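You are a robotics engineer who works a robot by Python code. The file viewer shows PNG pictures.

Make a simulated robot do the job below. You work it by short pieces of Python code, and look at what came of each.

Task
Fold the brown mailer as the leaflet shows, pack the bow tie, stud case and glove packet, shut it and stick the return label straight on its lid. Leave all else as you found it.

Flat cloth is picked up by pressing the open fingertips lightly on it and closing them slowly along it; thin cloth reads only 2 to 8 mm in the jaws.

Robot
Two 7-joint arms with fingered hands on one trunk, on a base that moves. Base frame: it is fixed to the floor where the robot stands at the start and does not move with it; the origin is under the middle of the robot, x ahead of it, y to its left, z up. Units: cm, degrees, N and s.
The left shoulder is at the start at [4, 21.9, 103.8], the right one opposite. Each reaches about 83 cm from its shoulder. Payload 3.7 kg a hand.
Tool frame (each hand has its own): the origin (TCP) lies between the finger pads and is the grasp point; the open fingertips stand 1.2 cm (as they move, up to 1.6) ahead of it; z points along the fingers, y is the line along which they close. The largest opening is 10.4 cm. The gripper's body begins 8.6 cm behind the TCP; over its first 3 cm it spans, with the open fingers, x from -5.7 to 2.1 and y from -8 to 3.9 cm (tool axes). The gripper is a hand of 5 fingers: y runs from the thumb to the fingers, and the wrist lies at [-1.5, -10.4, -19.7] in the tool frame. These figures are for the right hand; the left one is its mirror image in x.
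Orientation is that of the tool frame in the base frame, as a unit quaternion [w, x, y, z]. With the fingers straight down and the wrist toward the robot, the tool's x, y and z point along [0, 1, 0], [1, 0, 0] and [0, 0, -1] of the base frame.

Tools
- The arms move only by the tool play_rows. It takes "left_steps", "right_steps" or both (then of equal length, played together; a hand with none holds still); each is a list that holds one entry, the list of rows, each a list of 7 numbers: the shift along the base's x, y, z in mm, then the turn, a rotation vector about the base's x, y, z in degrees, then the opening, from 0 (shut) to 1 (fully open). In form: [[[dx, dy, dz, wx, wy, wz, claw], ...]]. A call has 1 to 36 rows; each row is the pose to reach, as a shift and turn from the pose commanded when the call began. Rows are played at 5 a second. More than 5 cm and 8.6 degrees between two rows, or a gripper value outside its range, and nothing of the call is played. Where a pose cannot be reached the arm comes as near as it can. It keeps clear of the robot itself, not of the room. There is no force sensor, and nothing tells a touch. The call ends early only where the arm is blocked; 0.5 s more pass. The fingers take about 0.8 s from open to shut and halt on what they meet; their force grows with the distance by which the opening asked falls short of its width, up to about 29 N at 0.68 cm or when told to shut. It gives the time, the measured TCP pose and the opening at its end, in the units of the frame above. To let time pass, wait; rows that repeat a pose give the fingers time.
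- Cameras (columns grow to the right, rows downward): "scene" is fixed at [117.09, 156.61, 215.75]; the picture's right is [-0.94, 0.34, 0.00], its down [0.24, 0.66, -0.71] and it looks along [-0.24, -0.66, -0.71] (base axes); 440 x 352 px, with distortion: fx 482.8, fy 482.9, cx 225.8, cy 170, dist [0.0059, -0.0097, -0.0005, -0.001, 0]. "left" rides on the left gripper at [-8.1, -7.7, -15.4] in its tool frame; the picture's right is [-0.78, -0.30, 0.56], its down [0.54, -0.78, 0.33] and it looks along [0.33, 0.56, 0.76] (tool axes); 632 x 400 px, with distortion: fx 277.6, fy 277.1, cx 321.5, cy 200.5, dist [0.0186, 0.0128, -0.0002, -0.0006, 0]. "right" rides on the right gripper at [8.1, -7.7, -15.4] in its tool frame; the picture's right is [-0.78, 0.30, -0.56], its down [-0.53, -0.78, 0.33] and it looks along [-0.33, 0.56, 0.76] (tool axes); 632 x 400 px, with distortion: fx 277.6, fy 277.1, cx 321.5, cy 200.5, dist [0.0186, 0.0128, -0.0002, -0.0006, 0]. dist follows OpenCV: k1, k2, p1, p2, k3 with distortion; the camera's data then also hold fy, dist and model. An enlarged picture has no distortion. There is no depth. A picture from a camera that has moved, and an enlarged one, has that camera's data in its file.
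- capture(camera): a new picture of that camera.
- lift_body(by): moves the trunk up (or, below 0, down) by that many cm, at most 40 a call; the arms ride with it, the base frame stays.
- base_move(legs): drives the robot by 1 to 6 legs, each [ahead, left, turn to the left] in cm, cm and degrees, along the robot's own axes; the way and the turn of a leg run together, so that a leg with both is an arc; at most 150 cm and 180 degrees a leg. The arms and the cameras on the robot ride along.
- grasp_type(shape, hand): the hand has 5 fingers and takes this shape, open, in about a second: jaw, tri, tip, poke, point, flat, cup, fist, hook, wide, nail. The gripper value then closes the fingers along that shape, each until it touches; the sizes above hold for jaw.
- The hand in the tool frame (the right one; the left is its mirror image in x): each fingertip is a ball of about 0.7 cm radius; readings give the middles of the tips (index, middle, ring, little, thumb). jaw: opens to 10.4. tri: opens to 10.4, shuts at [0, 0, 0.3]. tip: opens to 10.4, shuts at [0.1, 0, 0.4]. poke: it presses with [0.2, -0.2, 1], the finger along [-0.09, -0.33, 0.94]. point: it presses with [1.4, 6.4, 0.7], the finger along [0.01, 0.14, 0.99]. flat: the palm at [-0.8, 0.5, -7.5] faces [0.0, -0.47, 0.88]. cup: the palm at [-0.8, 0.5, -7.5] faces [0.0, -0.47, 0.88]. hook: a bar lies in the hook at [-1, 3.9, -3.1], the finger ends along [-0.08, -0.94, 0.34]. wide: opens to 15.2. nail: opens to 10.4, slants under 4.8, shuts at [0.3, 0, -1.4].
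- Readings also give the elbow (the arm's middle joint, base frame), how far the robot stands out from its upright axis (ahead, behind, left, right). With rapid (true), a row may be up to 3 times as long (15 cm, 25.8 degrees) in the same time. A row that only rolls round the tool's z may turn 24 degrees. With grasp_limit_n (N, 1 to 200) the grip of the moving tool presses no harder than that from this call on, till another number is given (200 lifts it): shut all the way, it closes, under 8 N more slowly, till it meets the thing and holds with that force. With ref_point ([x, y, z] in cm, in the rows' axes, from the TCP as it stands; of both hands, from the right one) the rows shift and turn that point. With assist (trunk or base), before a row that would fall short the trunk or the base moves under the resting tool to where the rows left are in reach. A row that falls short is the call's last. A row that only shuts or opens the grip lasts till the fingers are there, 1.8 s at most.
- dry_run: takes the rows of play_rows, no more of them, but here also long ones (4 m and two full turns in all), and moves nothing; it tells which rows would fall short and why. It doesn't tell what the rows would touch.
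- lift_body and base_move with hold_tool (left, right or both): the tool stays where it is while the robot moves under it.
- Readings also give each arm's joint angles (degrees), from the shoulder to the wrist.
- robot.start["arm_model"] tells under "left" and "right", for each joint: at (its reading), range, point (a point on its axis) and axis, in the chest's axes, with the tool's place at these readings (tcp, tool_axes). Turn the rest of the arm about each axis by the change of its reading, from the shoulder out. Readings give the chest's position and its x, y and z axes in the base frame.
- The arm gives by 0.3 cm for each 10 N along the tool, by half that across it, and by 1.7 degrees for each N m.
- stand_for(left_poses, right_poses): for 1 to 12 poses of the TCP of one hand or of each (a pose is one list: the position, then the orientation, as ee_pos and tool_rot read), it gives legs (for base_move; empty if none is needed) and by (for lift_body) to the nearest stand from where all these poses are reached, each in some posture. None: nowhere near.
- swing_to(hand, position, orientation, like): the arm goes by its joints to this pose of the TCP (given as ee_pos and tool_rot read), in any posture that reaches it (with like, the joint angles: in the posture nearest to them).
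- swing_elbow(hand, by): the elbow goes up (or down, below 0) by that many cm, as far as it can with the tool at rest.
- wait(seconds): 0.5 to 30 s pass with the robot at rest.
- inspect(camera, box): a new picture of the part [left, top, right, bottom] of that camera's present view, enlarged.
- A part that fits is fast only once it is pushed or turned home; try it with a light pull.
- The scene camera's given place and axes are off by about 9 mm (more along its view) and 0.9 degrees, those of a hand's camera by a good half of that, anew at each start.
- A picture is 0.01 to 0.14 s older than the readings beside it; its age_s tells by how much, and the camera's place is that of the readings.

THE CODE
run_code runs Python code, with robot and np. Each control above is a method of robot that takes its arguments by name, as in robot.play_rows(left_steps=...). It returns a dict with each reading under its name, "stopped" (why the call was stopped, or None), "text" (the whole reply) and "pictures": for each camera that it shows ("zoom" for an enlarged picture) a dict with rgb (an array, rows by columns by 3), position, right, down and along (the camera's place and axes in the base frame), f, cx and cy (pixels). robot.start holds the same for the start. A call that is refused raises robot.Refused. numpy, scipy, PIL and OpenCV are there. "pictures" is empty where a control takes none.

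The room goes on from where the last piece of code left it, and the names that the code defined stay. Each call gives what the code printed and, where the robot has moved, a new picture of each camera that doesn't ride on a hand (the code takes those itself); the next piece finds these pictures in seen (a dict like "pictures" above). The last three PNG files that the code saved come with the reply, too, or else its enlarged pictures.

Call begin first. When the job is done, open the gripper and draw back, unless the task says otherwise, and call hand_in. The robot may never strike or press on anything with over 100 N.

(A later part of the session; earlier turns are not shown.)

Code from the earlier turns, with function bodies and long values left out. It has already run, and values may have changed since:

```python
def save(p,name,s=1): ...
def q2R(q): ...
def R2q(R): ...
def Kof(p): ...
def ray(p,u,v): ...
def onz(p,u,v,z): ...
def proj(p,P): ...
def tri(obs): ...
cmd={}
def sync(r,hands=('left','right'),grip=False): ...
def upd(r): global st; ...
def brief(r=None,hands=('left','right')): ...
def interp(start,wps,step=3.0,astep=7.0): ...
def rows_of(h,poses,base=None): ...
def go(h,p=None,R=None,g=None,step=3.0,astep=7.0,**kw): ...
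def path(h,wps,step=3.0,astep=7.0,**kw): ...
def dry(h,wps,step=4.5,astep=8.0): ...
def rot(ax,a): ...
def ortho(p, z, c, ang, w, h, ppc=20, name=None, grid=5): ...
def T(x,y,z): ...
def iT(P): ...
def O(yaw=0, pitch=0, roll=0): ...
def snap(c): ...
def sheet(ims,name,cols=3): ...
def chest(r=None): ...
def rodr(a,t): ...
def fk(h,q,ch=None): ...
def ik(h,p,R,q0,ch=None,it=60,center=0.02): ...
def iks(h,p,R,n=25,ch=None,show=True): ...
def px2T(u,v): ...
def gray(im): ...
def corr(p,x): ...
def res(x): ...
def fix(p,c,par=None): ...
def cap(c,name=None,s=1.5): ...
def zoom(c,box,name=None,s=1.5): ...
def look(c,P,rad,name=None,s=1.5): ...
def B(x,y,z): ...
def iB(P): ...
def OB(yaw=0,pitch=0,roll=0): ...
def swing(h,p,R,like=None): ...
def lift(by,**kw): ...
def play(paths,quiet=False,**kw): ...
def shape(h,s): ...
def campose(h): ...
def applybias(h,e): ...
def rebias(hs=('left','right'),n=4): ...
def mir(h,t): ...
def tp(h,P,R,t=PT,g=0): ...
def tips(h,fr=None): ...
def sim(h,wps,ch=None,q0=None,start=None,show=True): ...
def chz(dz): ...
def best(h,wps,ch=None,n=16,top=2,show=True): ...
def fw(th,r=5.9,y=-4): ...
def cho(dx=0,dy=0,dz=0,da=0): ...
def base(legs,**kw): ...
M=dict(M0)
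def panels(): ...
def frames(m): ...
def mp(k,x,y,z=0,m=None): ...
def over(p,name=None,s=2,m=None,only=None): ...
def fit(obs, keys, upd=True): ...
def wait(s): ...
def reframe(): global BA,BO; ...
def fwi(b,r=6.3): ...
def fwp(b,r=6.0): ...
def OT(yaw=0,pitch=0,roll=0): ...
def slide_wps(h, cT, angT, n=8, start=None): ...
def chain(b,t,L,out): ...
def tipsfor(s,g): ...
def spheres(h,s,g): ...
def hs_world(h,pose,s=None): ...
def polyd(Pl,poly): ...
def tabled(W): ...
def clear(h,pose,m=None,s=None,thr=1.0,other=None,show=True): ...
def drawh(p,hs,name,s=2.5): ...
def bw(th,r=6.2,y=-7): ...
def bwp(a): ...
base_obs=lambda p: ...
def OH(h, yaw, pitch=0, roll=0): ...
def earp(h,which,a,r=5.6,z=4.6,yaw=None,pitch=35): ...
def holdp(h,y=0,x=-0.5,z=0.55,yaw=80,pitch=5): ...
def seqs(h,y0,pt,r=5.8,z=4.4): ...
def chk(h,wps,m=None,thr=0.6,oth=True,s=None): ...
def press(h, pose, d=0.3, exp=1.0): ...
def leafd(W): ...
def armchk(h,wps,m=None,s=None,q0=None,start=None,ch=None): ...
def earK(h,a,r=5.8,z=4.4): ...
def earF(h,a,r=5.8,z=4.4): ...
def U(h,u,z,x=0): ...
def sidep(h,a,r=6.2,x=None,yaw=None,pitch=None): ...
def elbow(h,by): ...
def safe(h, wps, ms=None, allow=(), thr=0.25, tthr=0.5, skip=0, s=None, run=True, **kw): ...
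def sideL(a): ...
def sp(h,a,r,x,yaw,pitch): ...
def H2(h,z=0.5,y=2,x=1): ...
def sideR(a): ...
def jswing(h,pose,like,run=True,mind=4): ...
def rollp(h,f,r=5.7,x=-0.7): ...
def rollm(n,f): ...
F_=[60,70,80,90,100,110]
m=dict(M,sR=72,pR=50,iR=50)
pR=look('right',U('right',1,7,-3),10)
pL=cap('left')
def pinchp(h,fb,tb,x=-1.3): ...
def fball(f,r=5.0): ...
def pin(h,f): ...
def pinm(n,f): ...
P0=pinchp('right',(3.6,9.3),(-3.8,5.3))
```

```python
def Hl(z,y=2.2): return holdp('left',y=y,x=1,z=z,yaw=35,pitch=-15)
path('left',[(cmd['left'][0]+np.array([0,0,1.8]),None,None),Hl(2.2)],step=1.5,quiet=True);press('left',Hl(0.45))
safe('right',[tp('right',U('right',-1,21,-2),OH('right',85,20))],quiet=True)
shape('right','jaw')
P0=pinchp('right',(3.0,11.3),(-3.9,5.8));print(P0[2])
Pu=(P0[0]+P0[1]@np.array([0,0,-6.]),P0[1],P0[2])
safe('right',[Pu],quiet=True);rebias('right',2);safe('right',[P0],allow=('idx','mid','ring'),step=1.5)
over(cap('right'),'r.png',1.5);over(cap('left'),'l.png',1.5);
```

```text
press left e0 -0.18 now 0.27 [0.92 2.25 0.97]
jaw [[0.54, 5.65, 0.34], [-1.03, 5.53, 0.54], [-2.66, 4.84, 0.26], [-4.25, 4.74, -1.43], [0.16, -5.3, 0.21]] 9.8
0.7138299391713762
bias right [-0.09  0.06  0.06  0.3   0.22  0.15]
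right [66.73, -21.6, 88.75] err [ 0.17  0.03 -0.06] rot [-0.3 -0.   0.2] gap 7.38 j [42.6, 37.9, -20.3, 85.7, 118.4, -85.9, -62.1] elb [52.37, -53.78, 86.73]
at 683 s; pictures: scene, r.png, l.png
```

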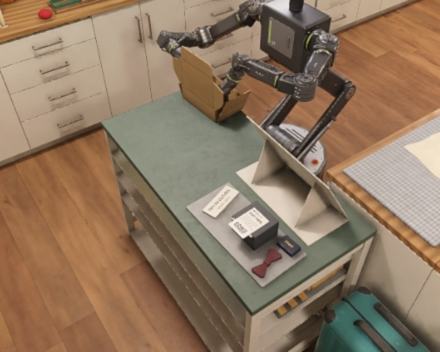

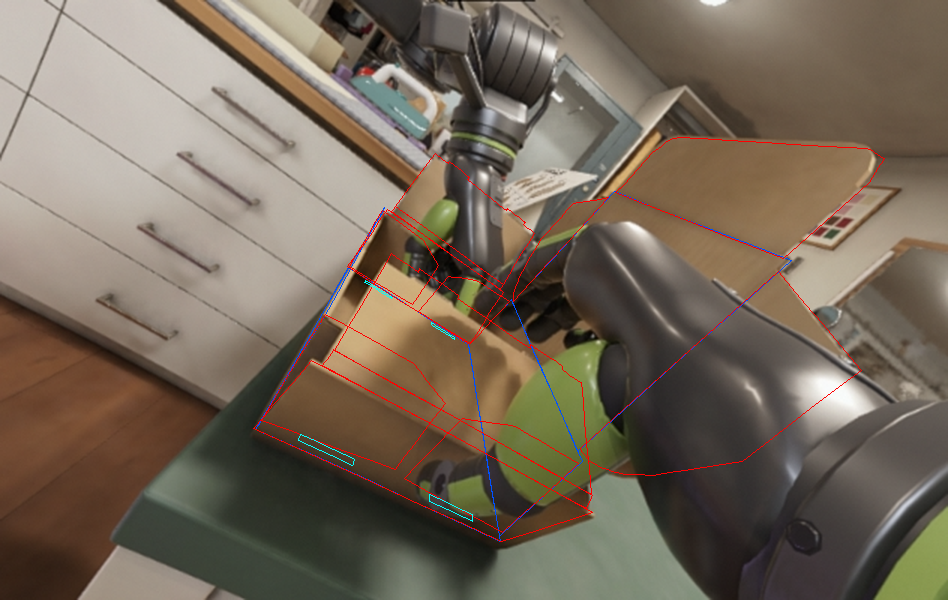

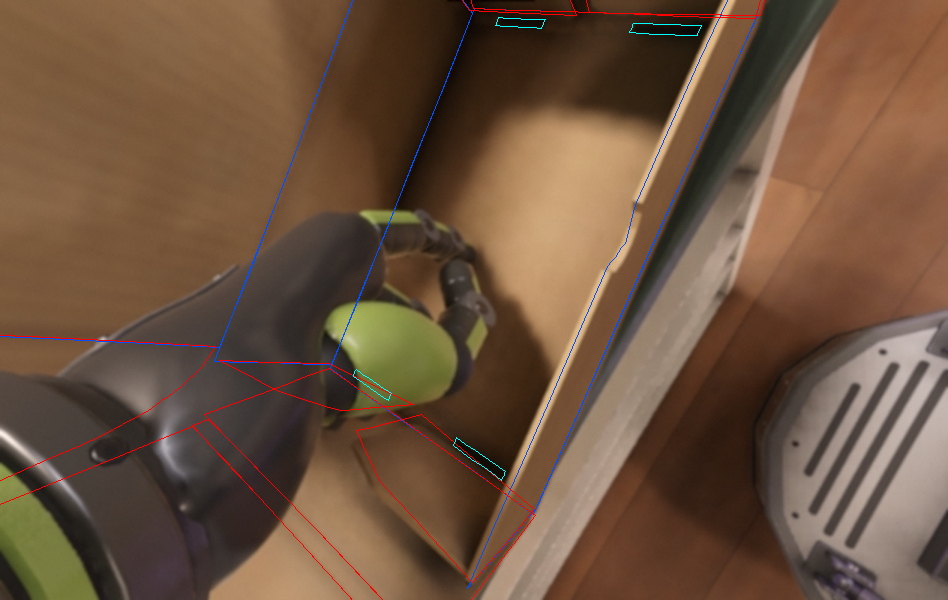

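```python
w=[pinchp('right',(4.6,10.4),(-2.3,5.7)),pinchp('right',(5.7,8.8),(-0.95,5.3))]+[pin('right',f) for f in (100,110,120,130,140,150)]
print([round(x[2],2) for x in w])
path('right',w,step=1.0,astep=4,grasp_limit_n=20);brief(hands=('left',));print(tips('right'))
m=pinm('R',150)
over(look('right',U('right',1,5,-3),9),'r.png',1.5,m);over(cap('left'),'l.png',1.5,m);
```

```text
[np.float64(0.67), np.float64(0.59), np.float64(0.56), np.float64(0.53), np.float64(0.49), np.float64(0.45), np.float64(0.39), np.float64(0.33)]
right [65.8, -19.41, 83.59] err [ 0.04  0.17 -0.01] rot [-0.  -0.3 -0.1] gap 3.65 j [57.1, 36.2, -41.6, 94.0, 92.1, -90.2, -45.2] elb [55.55, -51.27, 90.91]
left [57.72, -4.12, 82.47] err [-0.02  0.2   0.26] rot [-0.6 -1.2  0.1] gap 0.0 j [90.6, 31.3, -90.5, 109.1, 73.4, -73.4, 48.0] elb [35.99, 22.33, 104.26]
[[ -1.71  -7.78   3.26]
 [ -0.08  -7.69   3.4 ]
 [  1.45  -7.66   3.69]
 [  3.06  -7.98   4.86]
 [ -1.17 -12.42   3.4 ]]
at 686 s; pictures: scene, r.png, l.png
```

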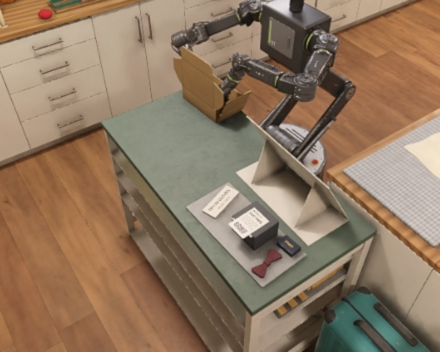

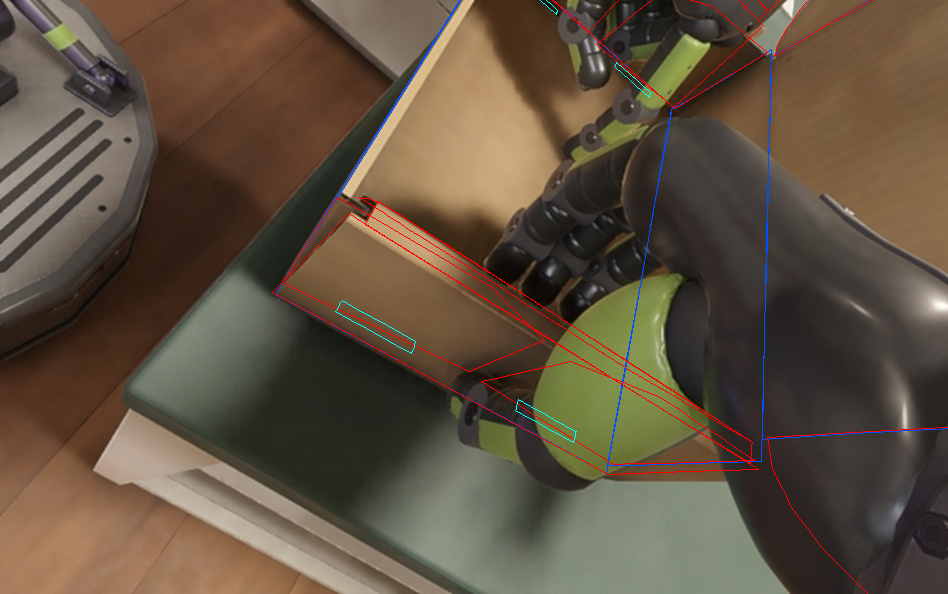

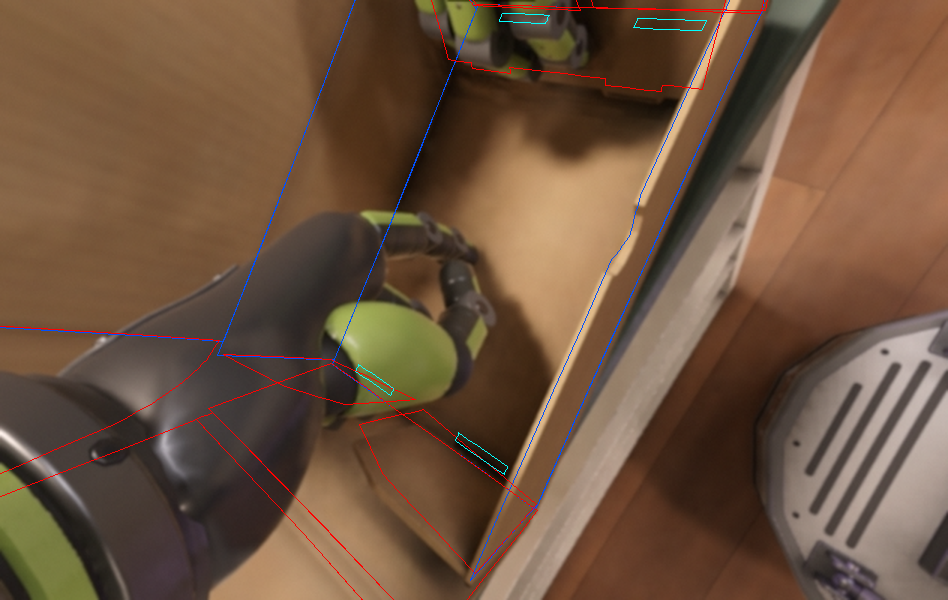

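```python
for f in (160,170,180):
    path('right',[pin('right',f)],step=0.7,astep=4);print(f,'asked gap %.2f'%(cmd['right'][2]*10.4),tips('right')[[0,1,2,4]].round(2).tolist())
go('right',g=0.0,grasp_limit_n=20);print(tips('right')[[0,1,2,4]].round(2).tolist())
m=pinm('R',180)
over(look('right',U('right',1,5,-5),6),'r.png',1.5,m);look('left',U('right',1,2,-2),7,'l.png');
```

```text
right [66.08, -19.87, 83.23] err [0.19 0.05 0.  ] rot [-0.2 -0.2 -0.2] gap 2.77 j [58.1, 35.9, -43.0, 94.0, 90.5, -91.3, -44.5] elb [55.98, -50.86, 91.43]
160 asked gap 2.65 [[-1.7, -8.77, 2.85], [0.01, -8.82, 2.86], [1.62, -8.54, 3.14], [-1.2, -12.41, 3.12]]
right [66.02, -19.92, 83.21] err [-0.01  0.36  0.28] rot [ 0.3 -0.6 -0.2] gap 2.31 j [58.3, 36.2, -43.3, 94.5, 90.0, -91.6, -44.3] elb [56.13, -51.3, 91.46]
170 asked gap 1.85 [[-1.64, -8.97, 2.77], [-0.06, -8.83, 2.74], [1.57, -8.82, 3.3], [-1.14, -12.25, 3.09]]
right [66.12, -20.28, 83.28] err [-0.07  0.4   0.58] rot [ 0.3 -0.3  0.4] gap 2.22 j [57.8, 36.5, -42.7, 93.8, 91.1, -91.2, -45.6] elb [55.89, -51.38, 91.38]
180 asked gap 1.00 [[-1.78, -9.24, 2.8], [-0.12, -9.18, 2.84], [1.54, -9.24, 3.25], [-1.31, -12.46, 3.16]]
right [66.12, -20.29, 83.29] err [-0.07  0.39  0.59] rot [ 0.4 -0.3  0.3] gap 2.17 j [57.7, 36.5, -42.6, 93.7, 91.2, -91.2, -45.8] elb [55.89, -51.38, 91.38]
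[[-1.69, -9.16, 2.9], [-0.12, -9.19, 2.86], [1.54, -9.26, 3.26], [-1.32, -12.47, 3.17]]
at 689 s; pictures: scene, r.png, l.png
```

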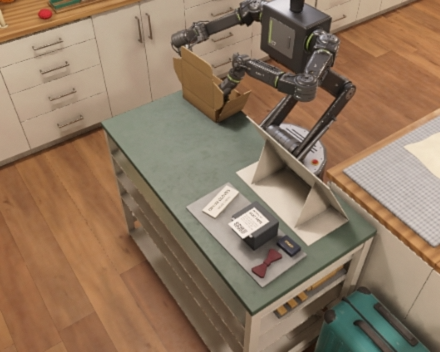

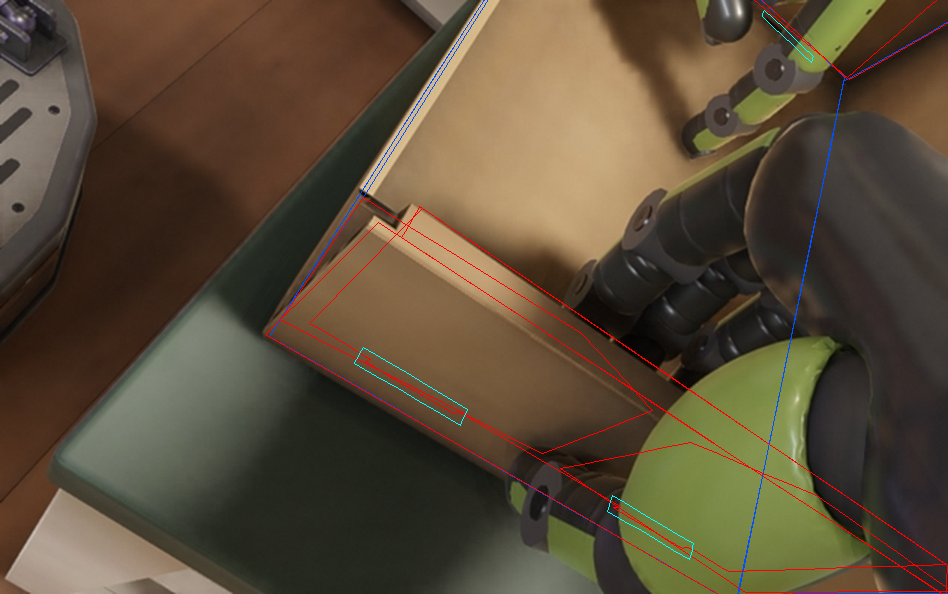

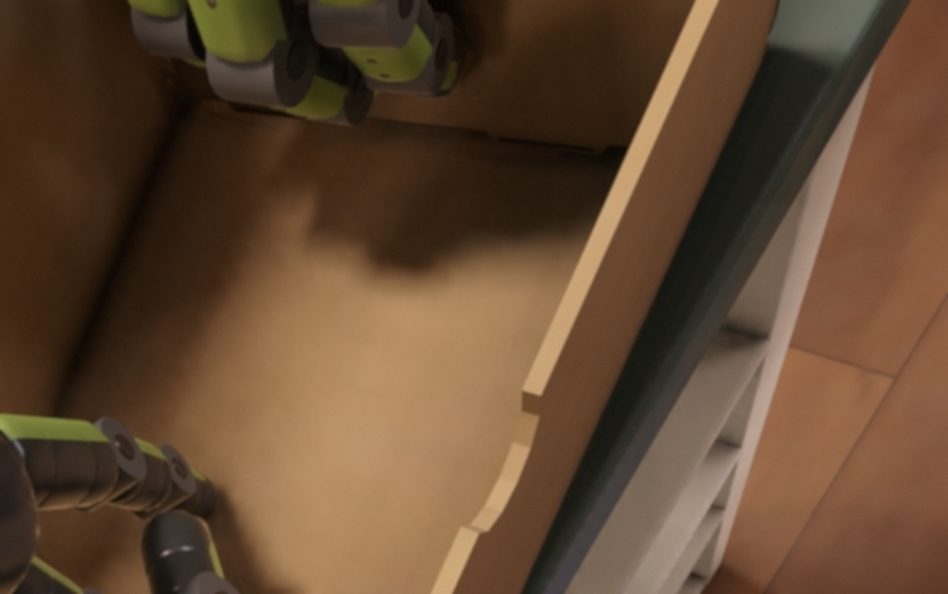

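```python
for dz in (0.4,0.3,0.3):
    go('right',cmd['right'][0]+np.array([0,0,dz]));print(tips('right')[[0,1,2,4]].round(2).tolist())
brief(hands=('left',))
over(look('right',U('right',1,5,-5),6),'r.png',1.5,m);look('left',U('right',1,2,-2),7,'l.png');
```

```text
right [66.05, -20.34, 83.2] err [-0.14  0.34  0.1 ] rot [ 0.2 -0.1  0.2] gap 2.12 j [57.9, 36.6, -42.6, 93.9, 91.2, -91.6, -45.5] elb [55.9, -51.48, 91.34]
[[-1.77, -9.18, 2.8], [-0.2, -9.22, 2.76], [1.46, -9.29, 3.15], [-1.37, -12.59, 2.99]]
right [66.11, -20.38, 83.35] err [-0.08  0.3  -0.05] rot [ 0.  -0.1  0.2] gap 2.11 j [57.9, 36.7, -42.6, 94.0, 91.2, -91.7, -45.3] elb [55.9, -51.48, 91.34]
[[-1.75, -9.37, 2.83], [-0.16, -9.28, 2.9], [1.5, -9.34, 3.3], [-1.33, -12.65, 3.14]]
right [66.16, -20.41, 83.43] err [-0.03  0.27 -0.27] rot [-0.3 -0.1  0.3] gap 2.07 j [58.1, 36.7, -42.6, 94.0, 91.3, -92.1, -45.1] elb [55.99, -51.43, 91.57]
[[-1.72, -9.42, 2.9], [-0.12, -9.35, 2.97], [1.44, -9.55, 3.47], [-1.29, -12.69, 3.23]]
left [57.89, -4.29, 82.39] err [0.15 0.03 0.18] rot [-0.7 -1.1 -0.3] gap 0.0 j [90.6, 31.1, -90.4, 109.1, 73.7, -73.2, 47.6] elb [35.69, 22.68, 104.13]
at 693 s; pictures: scene, r.png, l.png
```

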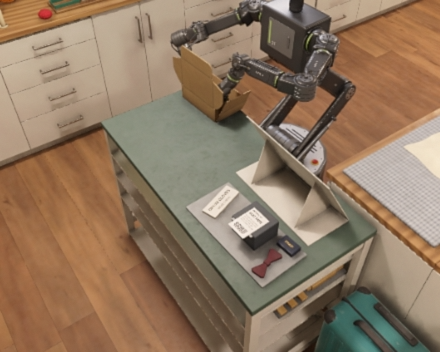

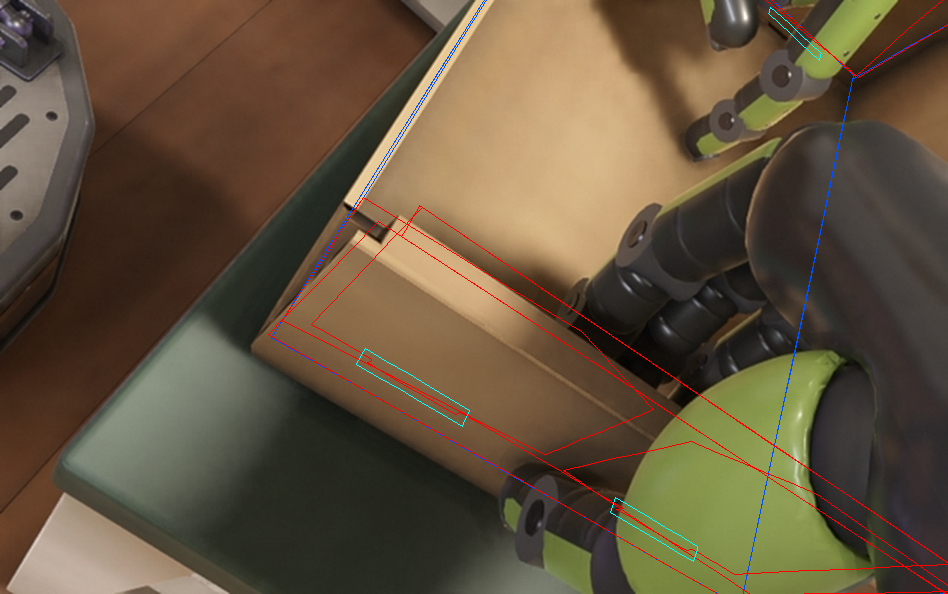

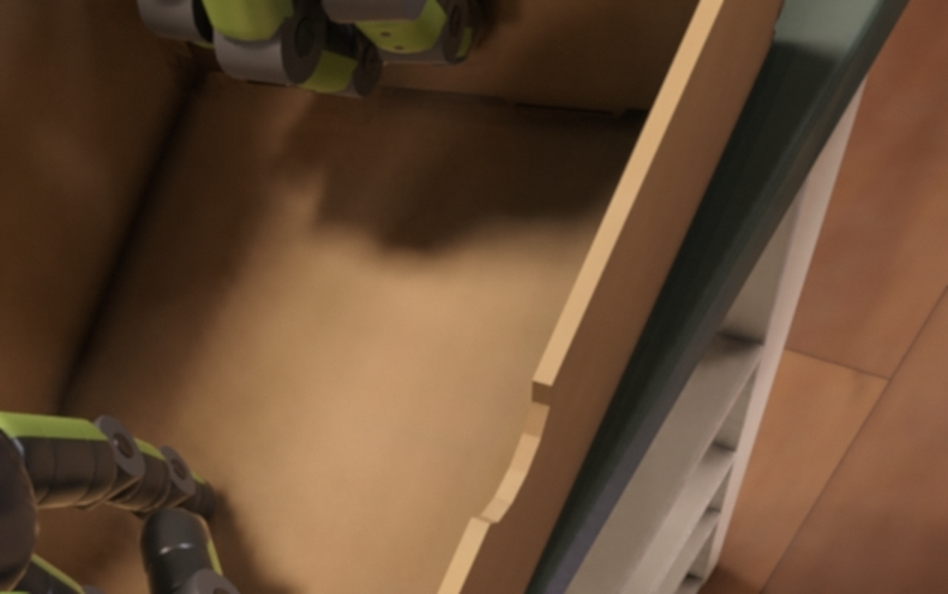

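```python
go('right',cmd['right'][0]+np.array([0,0,-0.2]),g=0,grasp_limit_n=200);wait(1.5);brief();print(tips('right')[[0,1,2,4]].round(2).tolist())
p=look('left',U('right',1.5,0.5,-3.5),3.5);
def bright(p,name,s=1.5,gam=0.5):
    a=p['rgb'].astype(float)/255;a=(a/np.percentile(a,97)).clip(0,1)**gam;save({'rgb':(a*255).astype(np.uint8)},name,s)
bright(p,'l.png');look('right',U('right',0.5,7,-7),2.5,'r.png');
```

```text
right [66.16, -20.63, 83.21] err [-0.03  0.05 -0.29] rot [-0.3 -0.3 -0.2] gap 0.93 j [58.1, 36.8, -42.6, 94.0, 91.1, -92.0, -45.2] elb [55.89, -51.33, 91.34]
left [57.76, -4.32, 82.36] err [0.02 0.   0.15] rot [-0.6 -1.  -0.4] gap 9.61 j [90.6, 31.2, -90.4, 109.1, 73.7, -73.3, 47.7] elb [35.69, 22.68, 104.13]
right [66.26, -20.67, 83.36] err [ 0.07  0.01 -0.14] rot [-0.4 -0.2  0.2] gap 0.81 j [58.1, 36.9, -42.5, 94.1, 91.2, -92.1, -45.2] elb [55.89, -51.33, 91.34]
[[-2.14, -10.6, 3.0], [-0.17, -10.62, 3.0], [1.49, -10.61, 3.37], [-1.44, -12.4, 3.3]]
at 695 s; pictures: scene, l.png, r.png
```

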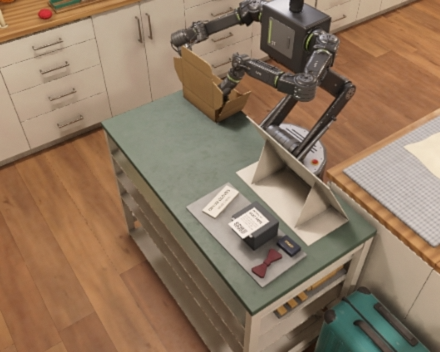

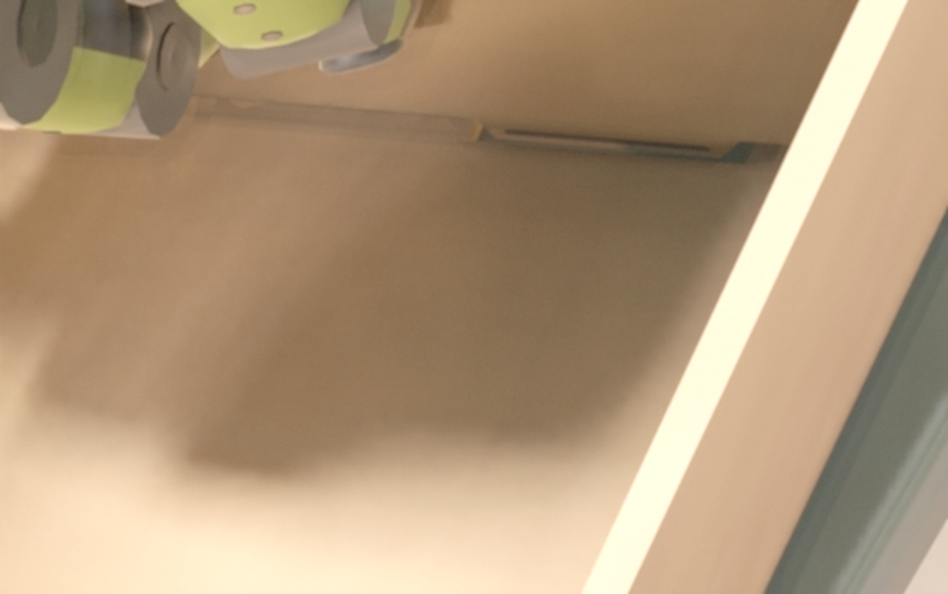

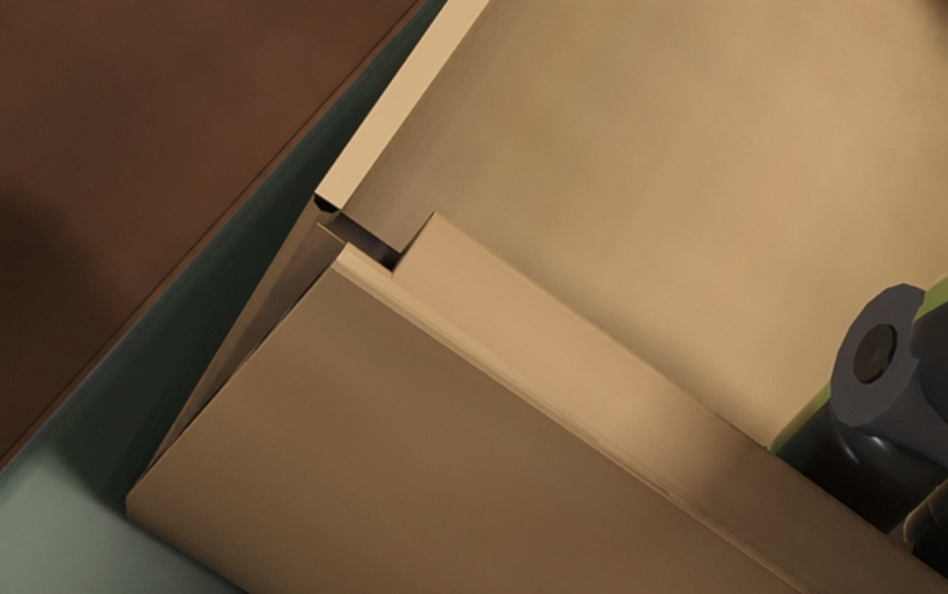

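```python
go('right',cmd['right'][0]+np.array([0,0,-0.5]));wait(8)
go('right',cmd['right'][0]+np.array([0,0,0.3]),quiet=True)
go('right',g=0.3)
M.update(sR=90,pR=90,iR=90,eFR=90,eKR=90)
bright(look('left',U('right',1.5,1.5,0),7),'l.png')
go('right',cmd['right'][0]+np.array([0,0,8.]),g=0.45)
bright(look('left',U('right',1.5,1.0,0),6),'a.png');over(cap('right'),'r.png',1.5);
```

```text
right [66.33, -20.64, 83.41] err [0.14 0.04 0.41] rot [-0.2 -0.3  0.3] gap 0.77 j [58.0, 36.8, -42.5, 93.7, 91.1, -92.0, -45.7] elb [55.89, -51.33, 91.34]
right [66.43, -20.73, 83.2] err [ 0.24 -0.05 -0.1 ] rot [-0.3 -0.1 -0.1] gap 3.14 j [57.9, 36.8, -42.6, 93.8, 90.9, -91.9, -45.4] elb [56.08, -51.44, 91.49]
right [66.27, -20.64, 91.35] err [0.08 0.04 0.05] rot [-0.3 -0.1 -0.1] gap 4.63 j [67.5, 34.8, -40.3, 92.2, 95.6, -99.3, -39.4] elb [57.6, -49.8, 95.13]
at 706 s; pictures: scene, l.png, a.png, r.png
```

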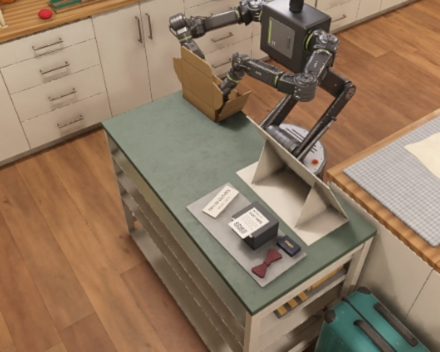

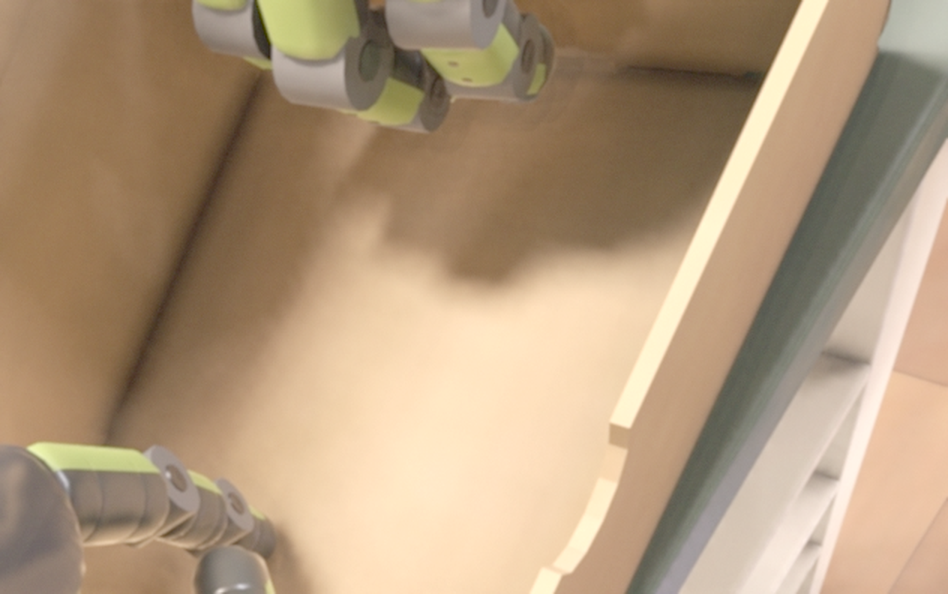

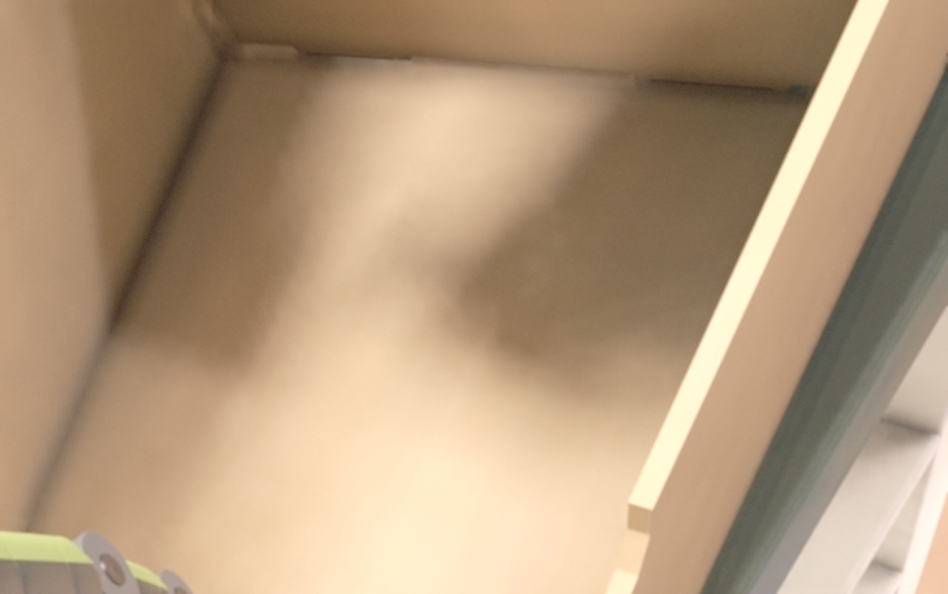

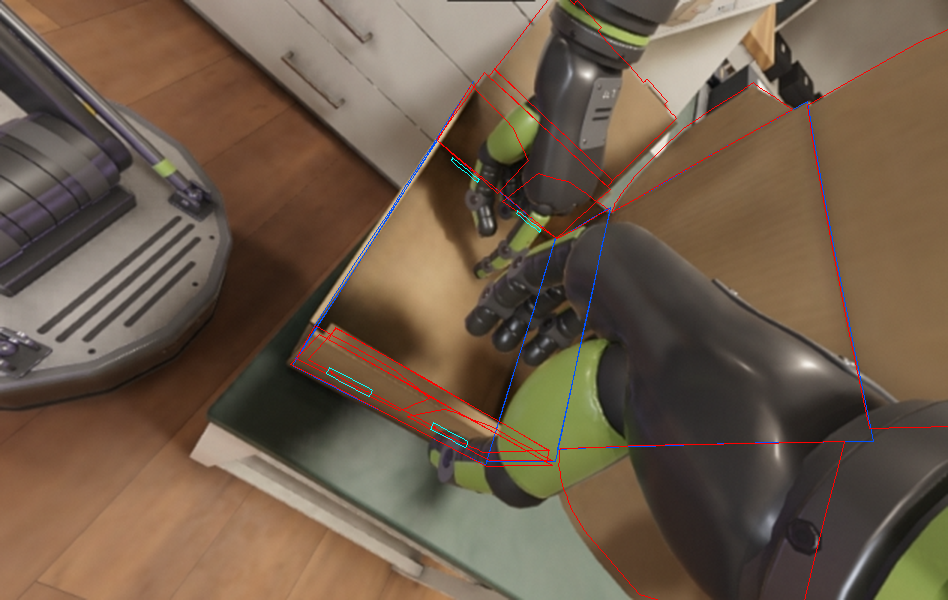

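```python
go('right',cmd['right'][0]+np.array([0,0,7.])+B(0,-6,0)-B(0,0,0),quiet=True)
shape('right','point');go('right',g=0,quiet=True)
safe('left',[Hl(18),tp('left',B(-3,12,20),OH('left',55,0)),tp('left',B(-3,21,19),OH('left',65,15))],allow=('idxTIP','idx'),thr=0.1,skip=2)
def Hr(z,y=-2.2): return holdp('right',y=y,x=1,z=z,yaw=35,pitch=-15)
safe('right',[Hr(17),Hr(2.2)],allow=('idxTIP','idx'));rebias(n=2)
pS=look('scene',B(0,4,7),18);over(pS,'a.png',2.5);pR=cap('right');over(pR,'r.png',1.5);pL=cap('left');over(pL,'l.png',1.5);
```

```text
point [[1.31, 6.0, 0.27], [-0.98, -0.82, -5.15], [-2.43, -1.06, -5.93], [-3.74, -0.97, -6.09], [1.91, 3.42, -2.65]] 0.03
left [49.06, 14.3, 97.26] err [-0.23  0.16 -0.11] rot [ 0.1 -0.   0.1] gap 0.01 j [82.3, 78.1, -62.8, 111.9, 120.8, -62.7, -30.3] elb [11.97, 31.15, 104.12]
right [62.83, -16.92, 84.04] err [0.11 0.1  0.21] rot [-0.5  0.1  0.1] gap 0.03 j [76.0, 37.0, -69.3, 109.3, 71.8, -86.6, 30.7] elb [58.51, -50.17, 98.43]
bias left [-0.25  0.11 -0.18  0.13 -0.03 -0.04]
bias right [ 0.15  0.05  0.07 -0.46  0.06  0.08]
at 719 s; pictures: scene, a.png, r.png, l.png
```

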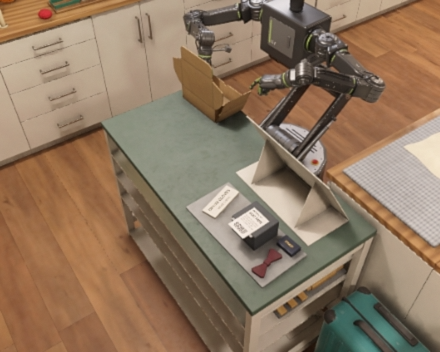

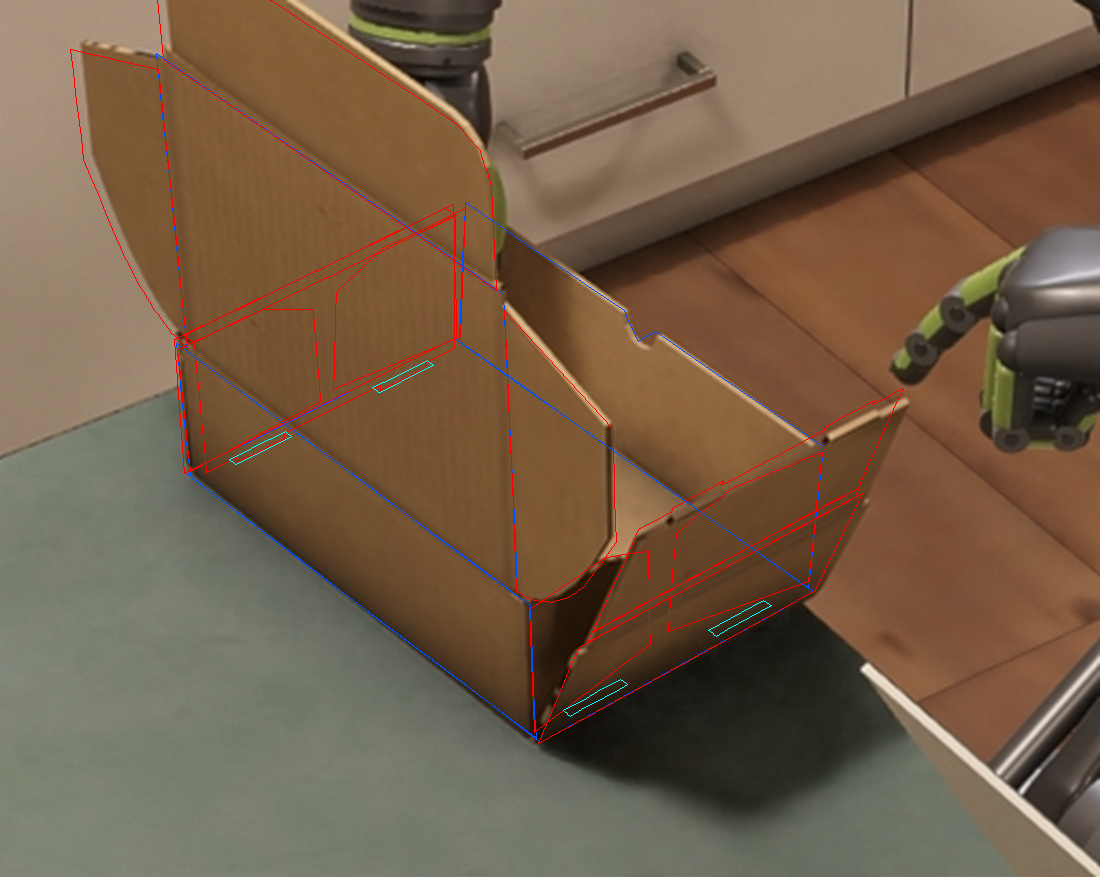

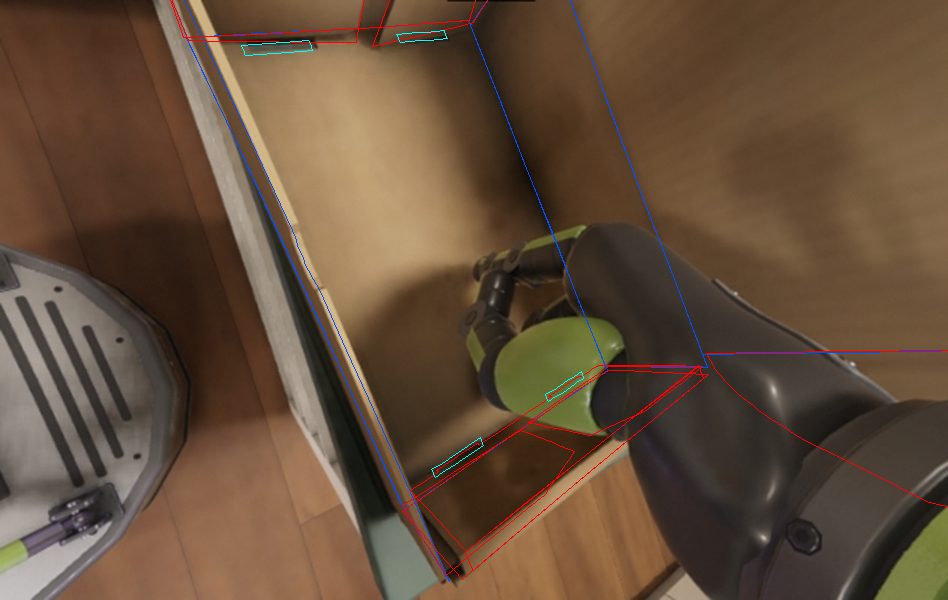

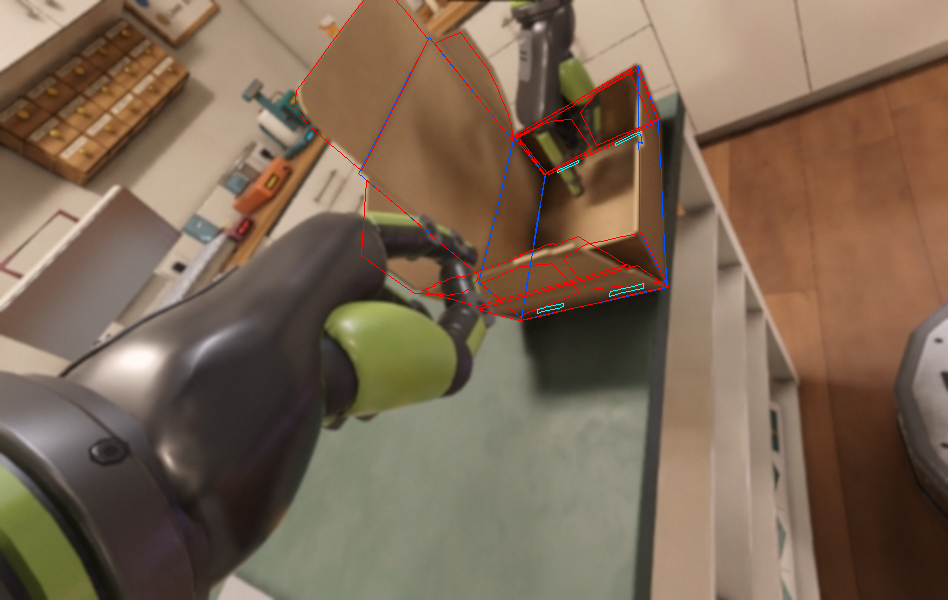

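```python
fit([(pS,2.5,818,444,'F',-14.7,11.55),(pS,2.5,626,312,'F',-14.7,-1),(pS,2.5,530,602,'K',14.6,11.55),(pS,2.5,180,336,'K',14.6,-11.55),(pS,2.5,610,426,'dL',26.5,17),(pS,2.5,82,44,'dR',26.5,-17),(pS,2.5,907,402,'iL',-6.95,26.5),(pS,2.5,866,502,'sL',-7.65,18.9),(pR,1.5,322,290,'F',-14.7,-1),(pR,1.5,284,45,'base',-4,11.15),(pL,1.5,638,234,'F',-14.7,11.55)],['x','y','yaw','F','K','sL']);reframe()
press('right',Hr(0.45))
F_=[-30,-20,-10,0,10,20,30,40,50,60,70,80,90,100,110,120]
w=[tp('left',U('left',-8.5,12.5,-0.7),OH('left',75,30))]+[rollp('left',f) for f in F_]
armchk('left',w)
safe('left',w[:1],quiet=True)
safe('left',w[1:10],lambda i,t:(dict(M,sL=69+12*t) if i==0 else rollm('L',F_[i]-10*(1-t))),allow=('idx',),step=0.8,astep=3);brief(hands=('right',))
m=rollm('L',50)
over(look('scene',B(0,8,7),13),'a.png',2.5,m);over(look('left',U('left',1,8,-5),9),'l.png',1.5,m);
```

```text
{'x': -0.05, 'y': -0.09, 'yaw': -0.88, 'F': 86.66, 'K': 89.03, 'sL': 66.64} res [ 2.  5. -2. -1. -3.  1.  0.  2.  2. -0. -2. -3.  2.  0. -2. -1. -2. -2. -3.  3. -1. -2.]
B at T [-10.14 -12.53  80.  ] ang 6.525486113523527
press right e0 -0.03 now 0.41 [ 0.37 -2.35  0.9 ]
leaflet (6.9, 'wrist', 5) arm-box (4.8, 'tuck', 20)
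left [58.18, 2.84, 89.69] err [ 0.1  -0.06  0.15] rot [-0.6 -0.1  0.1] gap 0.01 j [84.8, 53.2, -78.8, 102.4, 117.0, -54.0, -37.6] elb [25.51, 29.35, 102.49]
right [62.62, -16.98, 82.41] err [0.03 0.14 0.31] rot [ 1.1 -0.7  0. ] gap 0.01 j [73.6, 38.2, -69.6, 111.3, 68.9, -84.1, 32.4] elb [58.18, -50.93, 97.25]
at 727 s; pictures: scene, a.png, l.png
```

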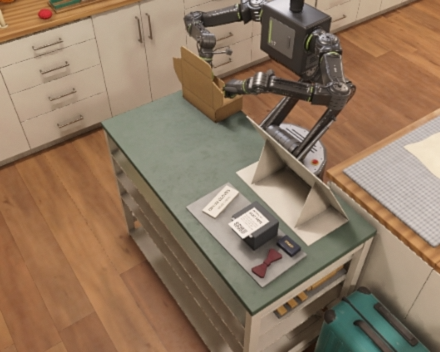

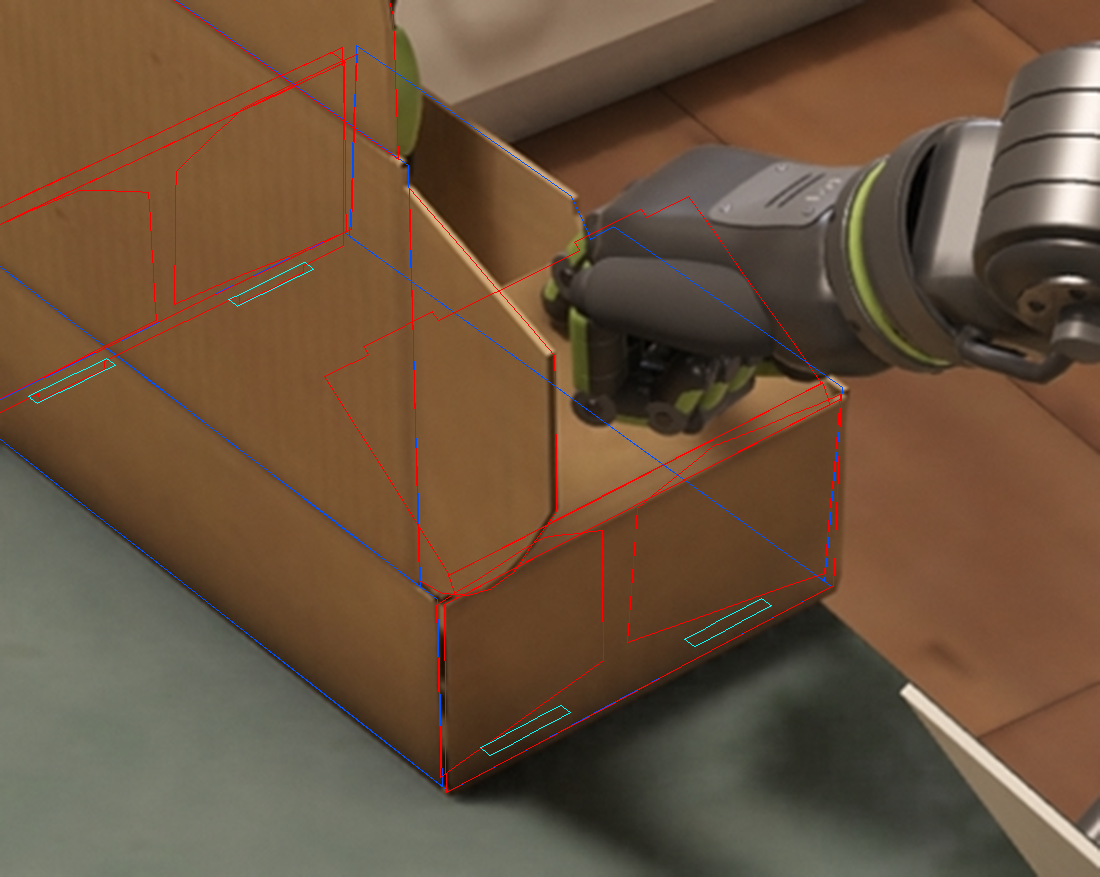

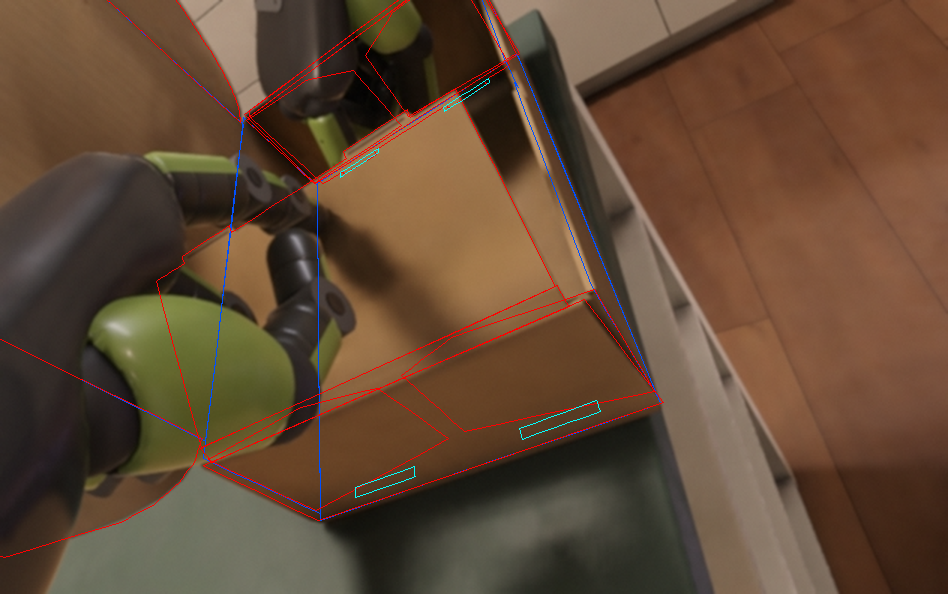

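```python
F2=F_[9:]
safe('left',[rollp('left',f) for f in F2],lambda i,t:rollm('L',F2[i]-10*(1-t)),allow=('idx','thumb2','mid1','ring1'),step=0.8,astep=3);wait(15)
path('left',[rollp('left',f) for f in (105,90,75,60)],step=1,astep=4,quiet=True)
M.update(sL=68,pL=52,iL=39,eFL=92,eKL=95)
safe('left',[tp('left',U('left',1,16,-1),OH('left',80,10)),tp('left',U('left',-1,21,-2),OH('left',85,20))],allow=('idx',),quiet=True)
shape('left','jaw')
P0=pinchp('left',(3.0,11.3),(-3.9,5.8));Pu=(P0[0]+P0[1]@np.array([0,0,-6.]),P0[1],P0[2])
armchk('left',[Pu,P0])
safe('left',[Pu],quiet=True);rebias('left',2)
pS=look('scene',B(0,8,7),13);over(pS,'a.png',2.5);pL=cap('left');over(pL,'l.png',1.5);
```

```text
left [58.58, 2.12, 86.8] err [ 0.2  -0.07  0.15] rot [-0.4 -0.4  0.4] gap 0.01 j [99.6, 33.4, -93.5, 93.6, 103.5, -74.7, -18.9] elb [34.65, 23.29, 108.09]
jaw [[-0.56, 5.77, 0.31], [1.16, 5.51, 0.54], [2.73, 5.02, 0.21], [4.35, 4.83, -1.5], [-0.23, -5.07, 0.42]] 9.71
leaflet (6.7, 'wrist', 2) arm-box (12.9, 'dL', 3)
bias left [-0.02  0.08  0.16 -0.13  0.08 -0.18]
at 753 s; pictures: scene, a.png, l.png
```

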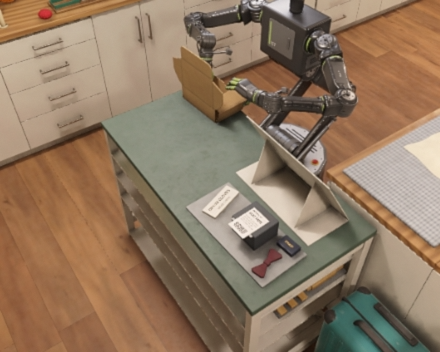

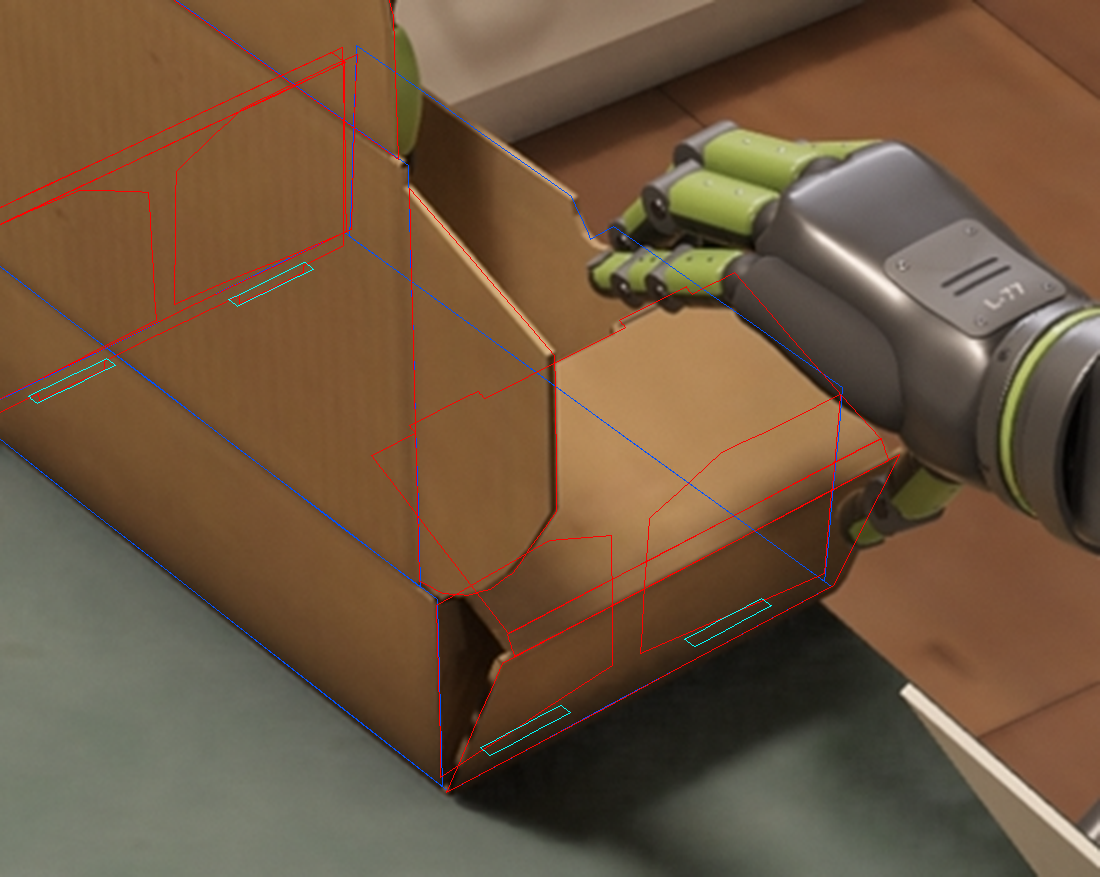

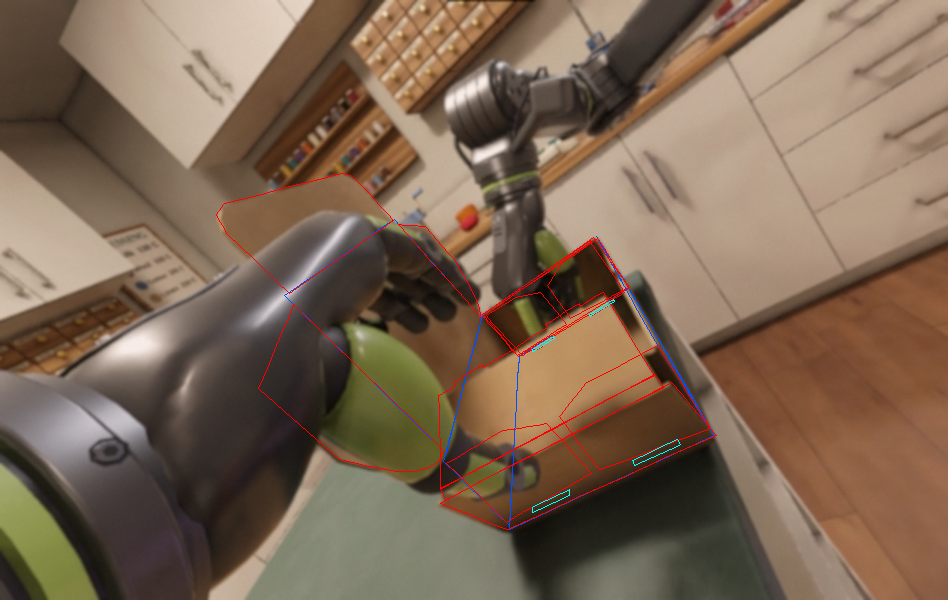

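```python
safe('left',[P0],allow=('idx','mid','ring'),step=1.5,quiet=True)
w=[pinchp('left',(4.6,10.4),(-2.3,5.7)),pinchp('left',(5.7,8.8),(-0.95,5.3))]+[pin('left',f) for f in (100,110,120,130,140,150,160)]
path('left',w,step=1.0,astep=4,grasp_limit_n=200);brief(hands=('right',))
m=pinm('L',160);over(look('scene',B(0,8,7),13),'a.png',2,m)
Pf=pin('left',180);z0=cmd['left'][0][2]+0.1;Pf[0][2]=z0
path('left',[((cmd['left'][0]+Pf[0])/2,Pf[1],0.15),(Pf[0],Pf[1],0.0)],step=0.5);wait(1.5);brief();print(tips('left')[[0,1,2,4]].round(2).tolist())
bright(look('right',U('left',1.5,1.5,0),7),'r.png')
```

```text
left [58.22, -0.15, 83.1] err [-0.02 -0.08 -0.13] rot [-0.3 -0.2  0.1] gap 2.48 j [89.8, 41.3, -91.1, 97.7, 111.2, -58.6, -38.4] elb [31.42, 26.01, 103.78]
right [62.62, -17.07, 82.44] err [0.03 0.05 0.34] rot [ 1.1 -0.7 -0.4] gap 0.0 j [73.8, 38.2, -69.2, 111.4, 69.0, -84.7, 32.6] elb [58.32, -50.95, 97.0]
left [58.05, 0.44, 83.15] err [ 0.1  -0.26 -0.18] rot [-0.2 -0.5 -0. ] gap 2.08 j [89.8, 42.3, -90.9, 98.2, 111.2, -59.1, -39.0] elb [31.07, 26.3, 103.73]
left [57.99, 0.65, 83.18] err [ 0.04 -0.05 -0.15] rot [-0.1 -0.3  0.1] gap 1.1 j [89.8, 42.4, -90.9, 98.2, 111.1, -59.1, -38.9] elb [30.65, 26.42, 103.31]
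right [62.56, -16.89, 82.37] err [-0.03  0.23  0.27] rot [ 1.2 -0.6  0.1] gap 9.6 j [73.7, 38.1, -69.2, 111.3, 69.2, -84.4, 32.3] elb [58.2, -50.72, 96.99]
[[-2.09, 10.37, 2.78], [-0.13, 10.26, 3.01], [1.41, 10.23, 3.23], [-1.48, 12.05, 3.09]]
at 761 s; pictures: scene, a.png, r.png
```

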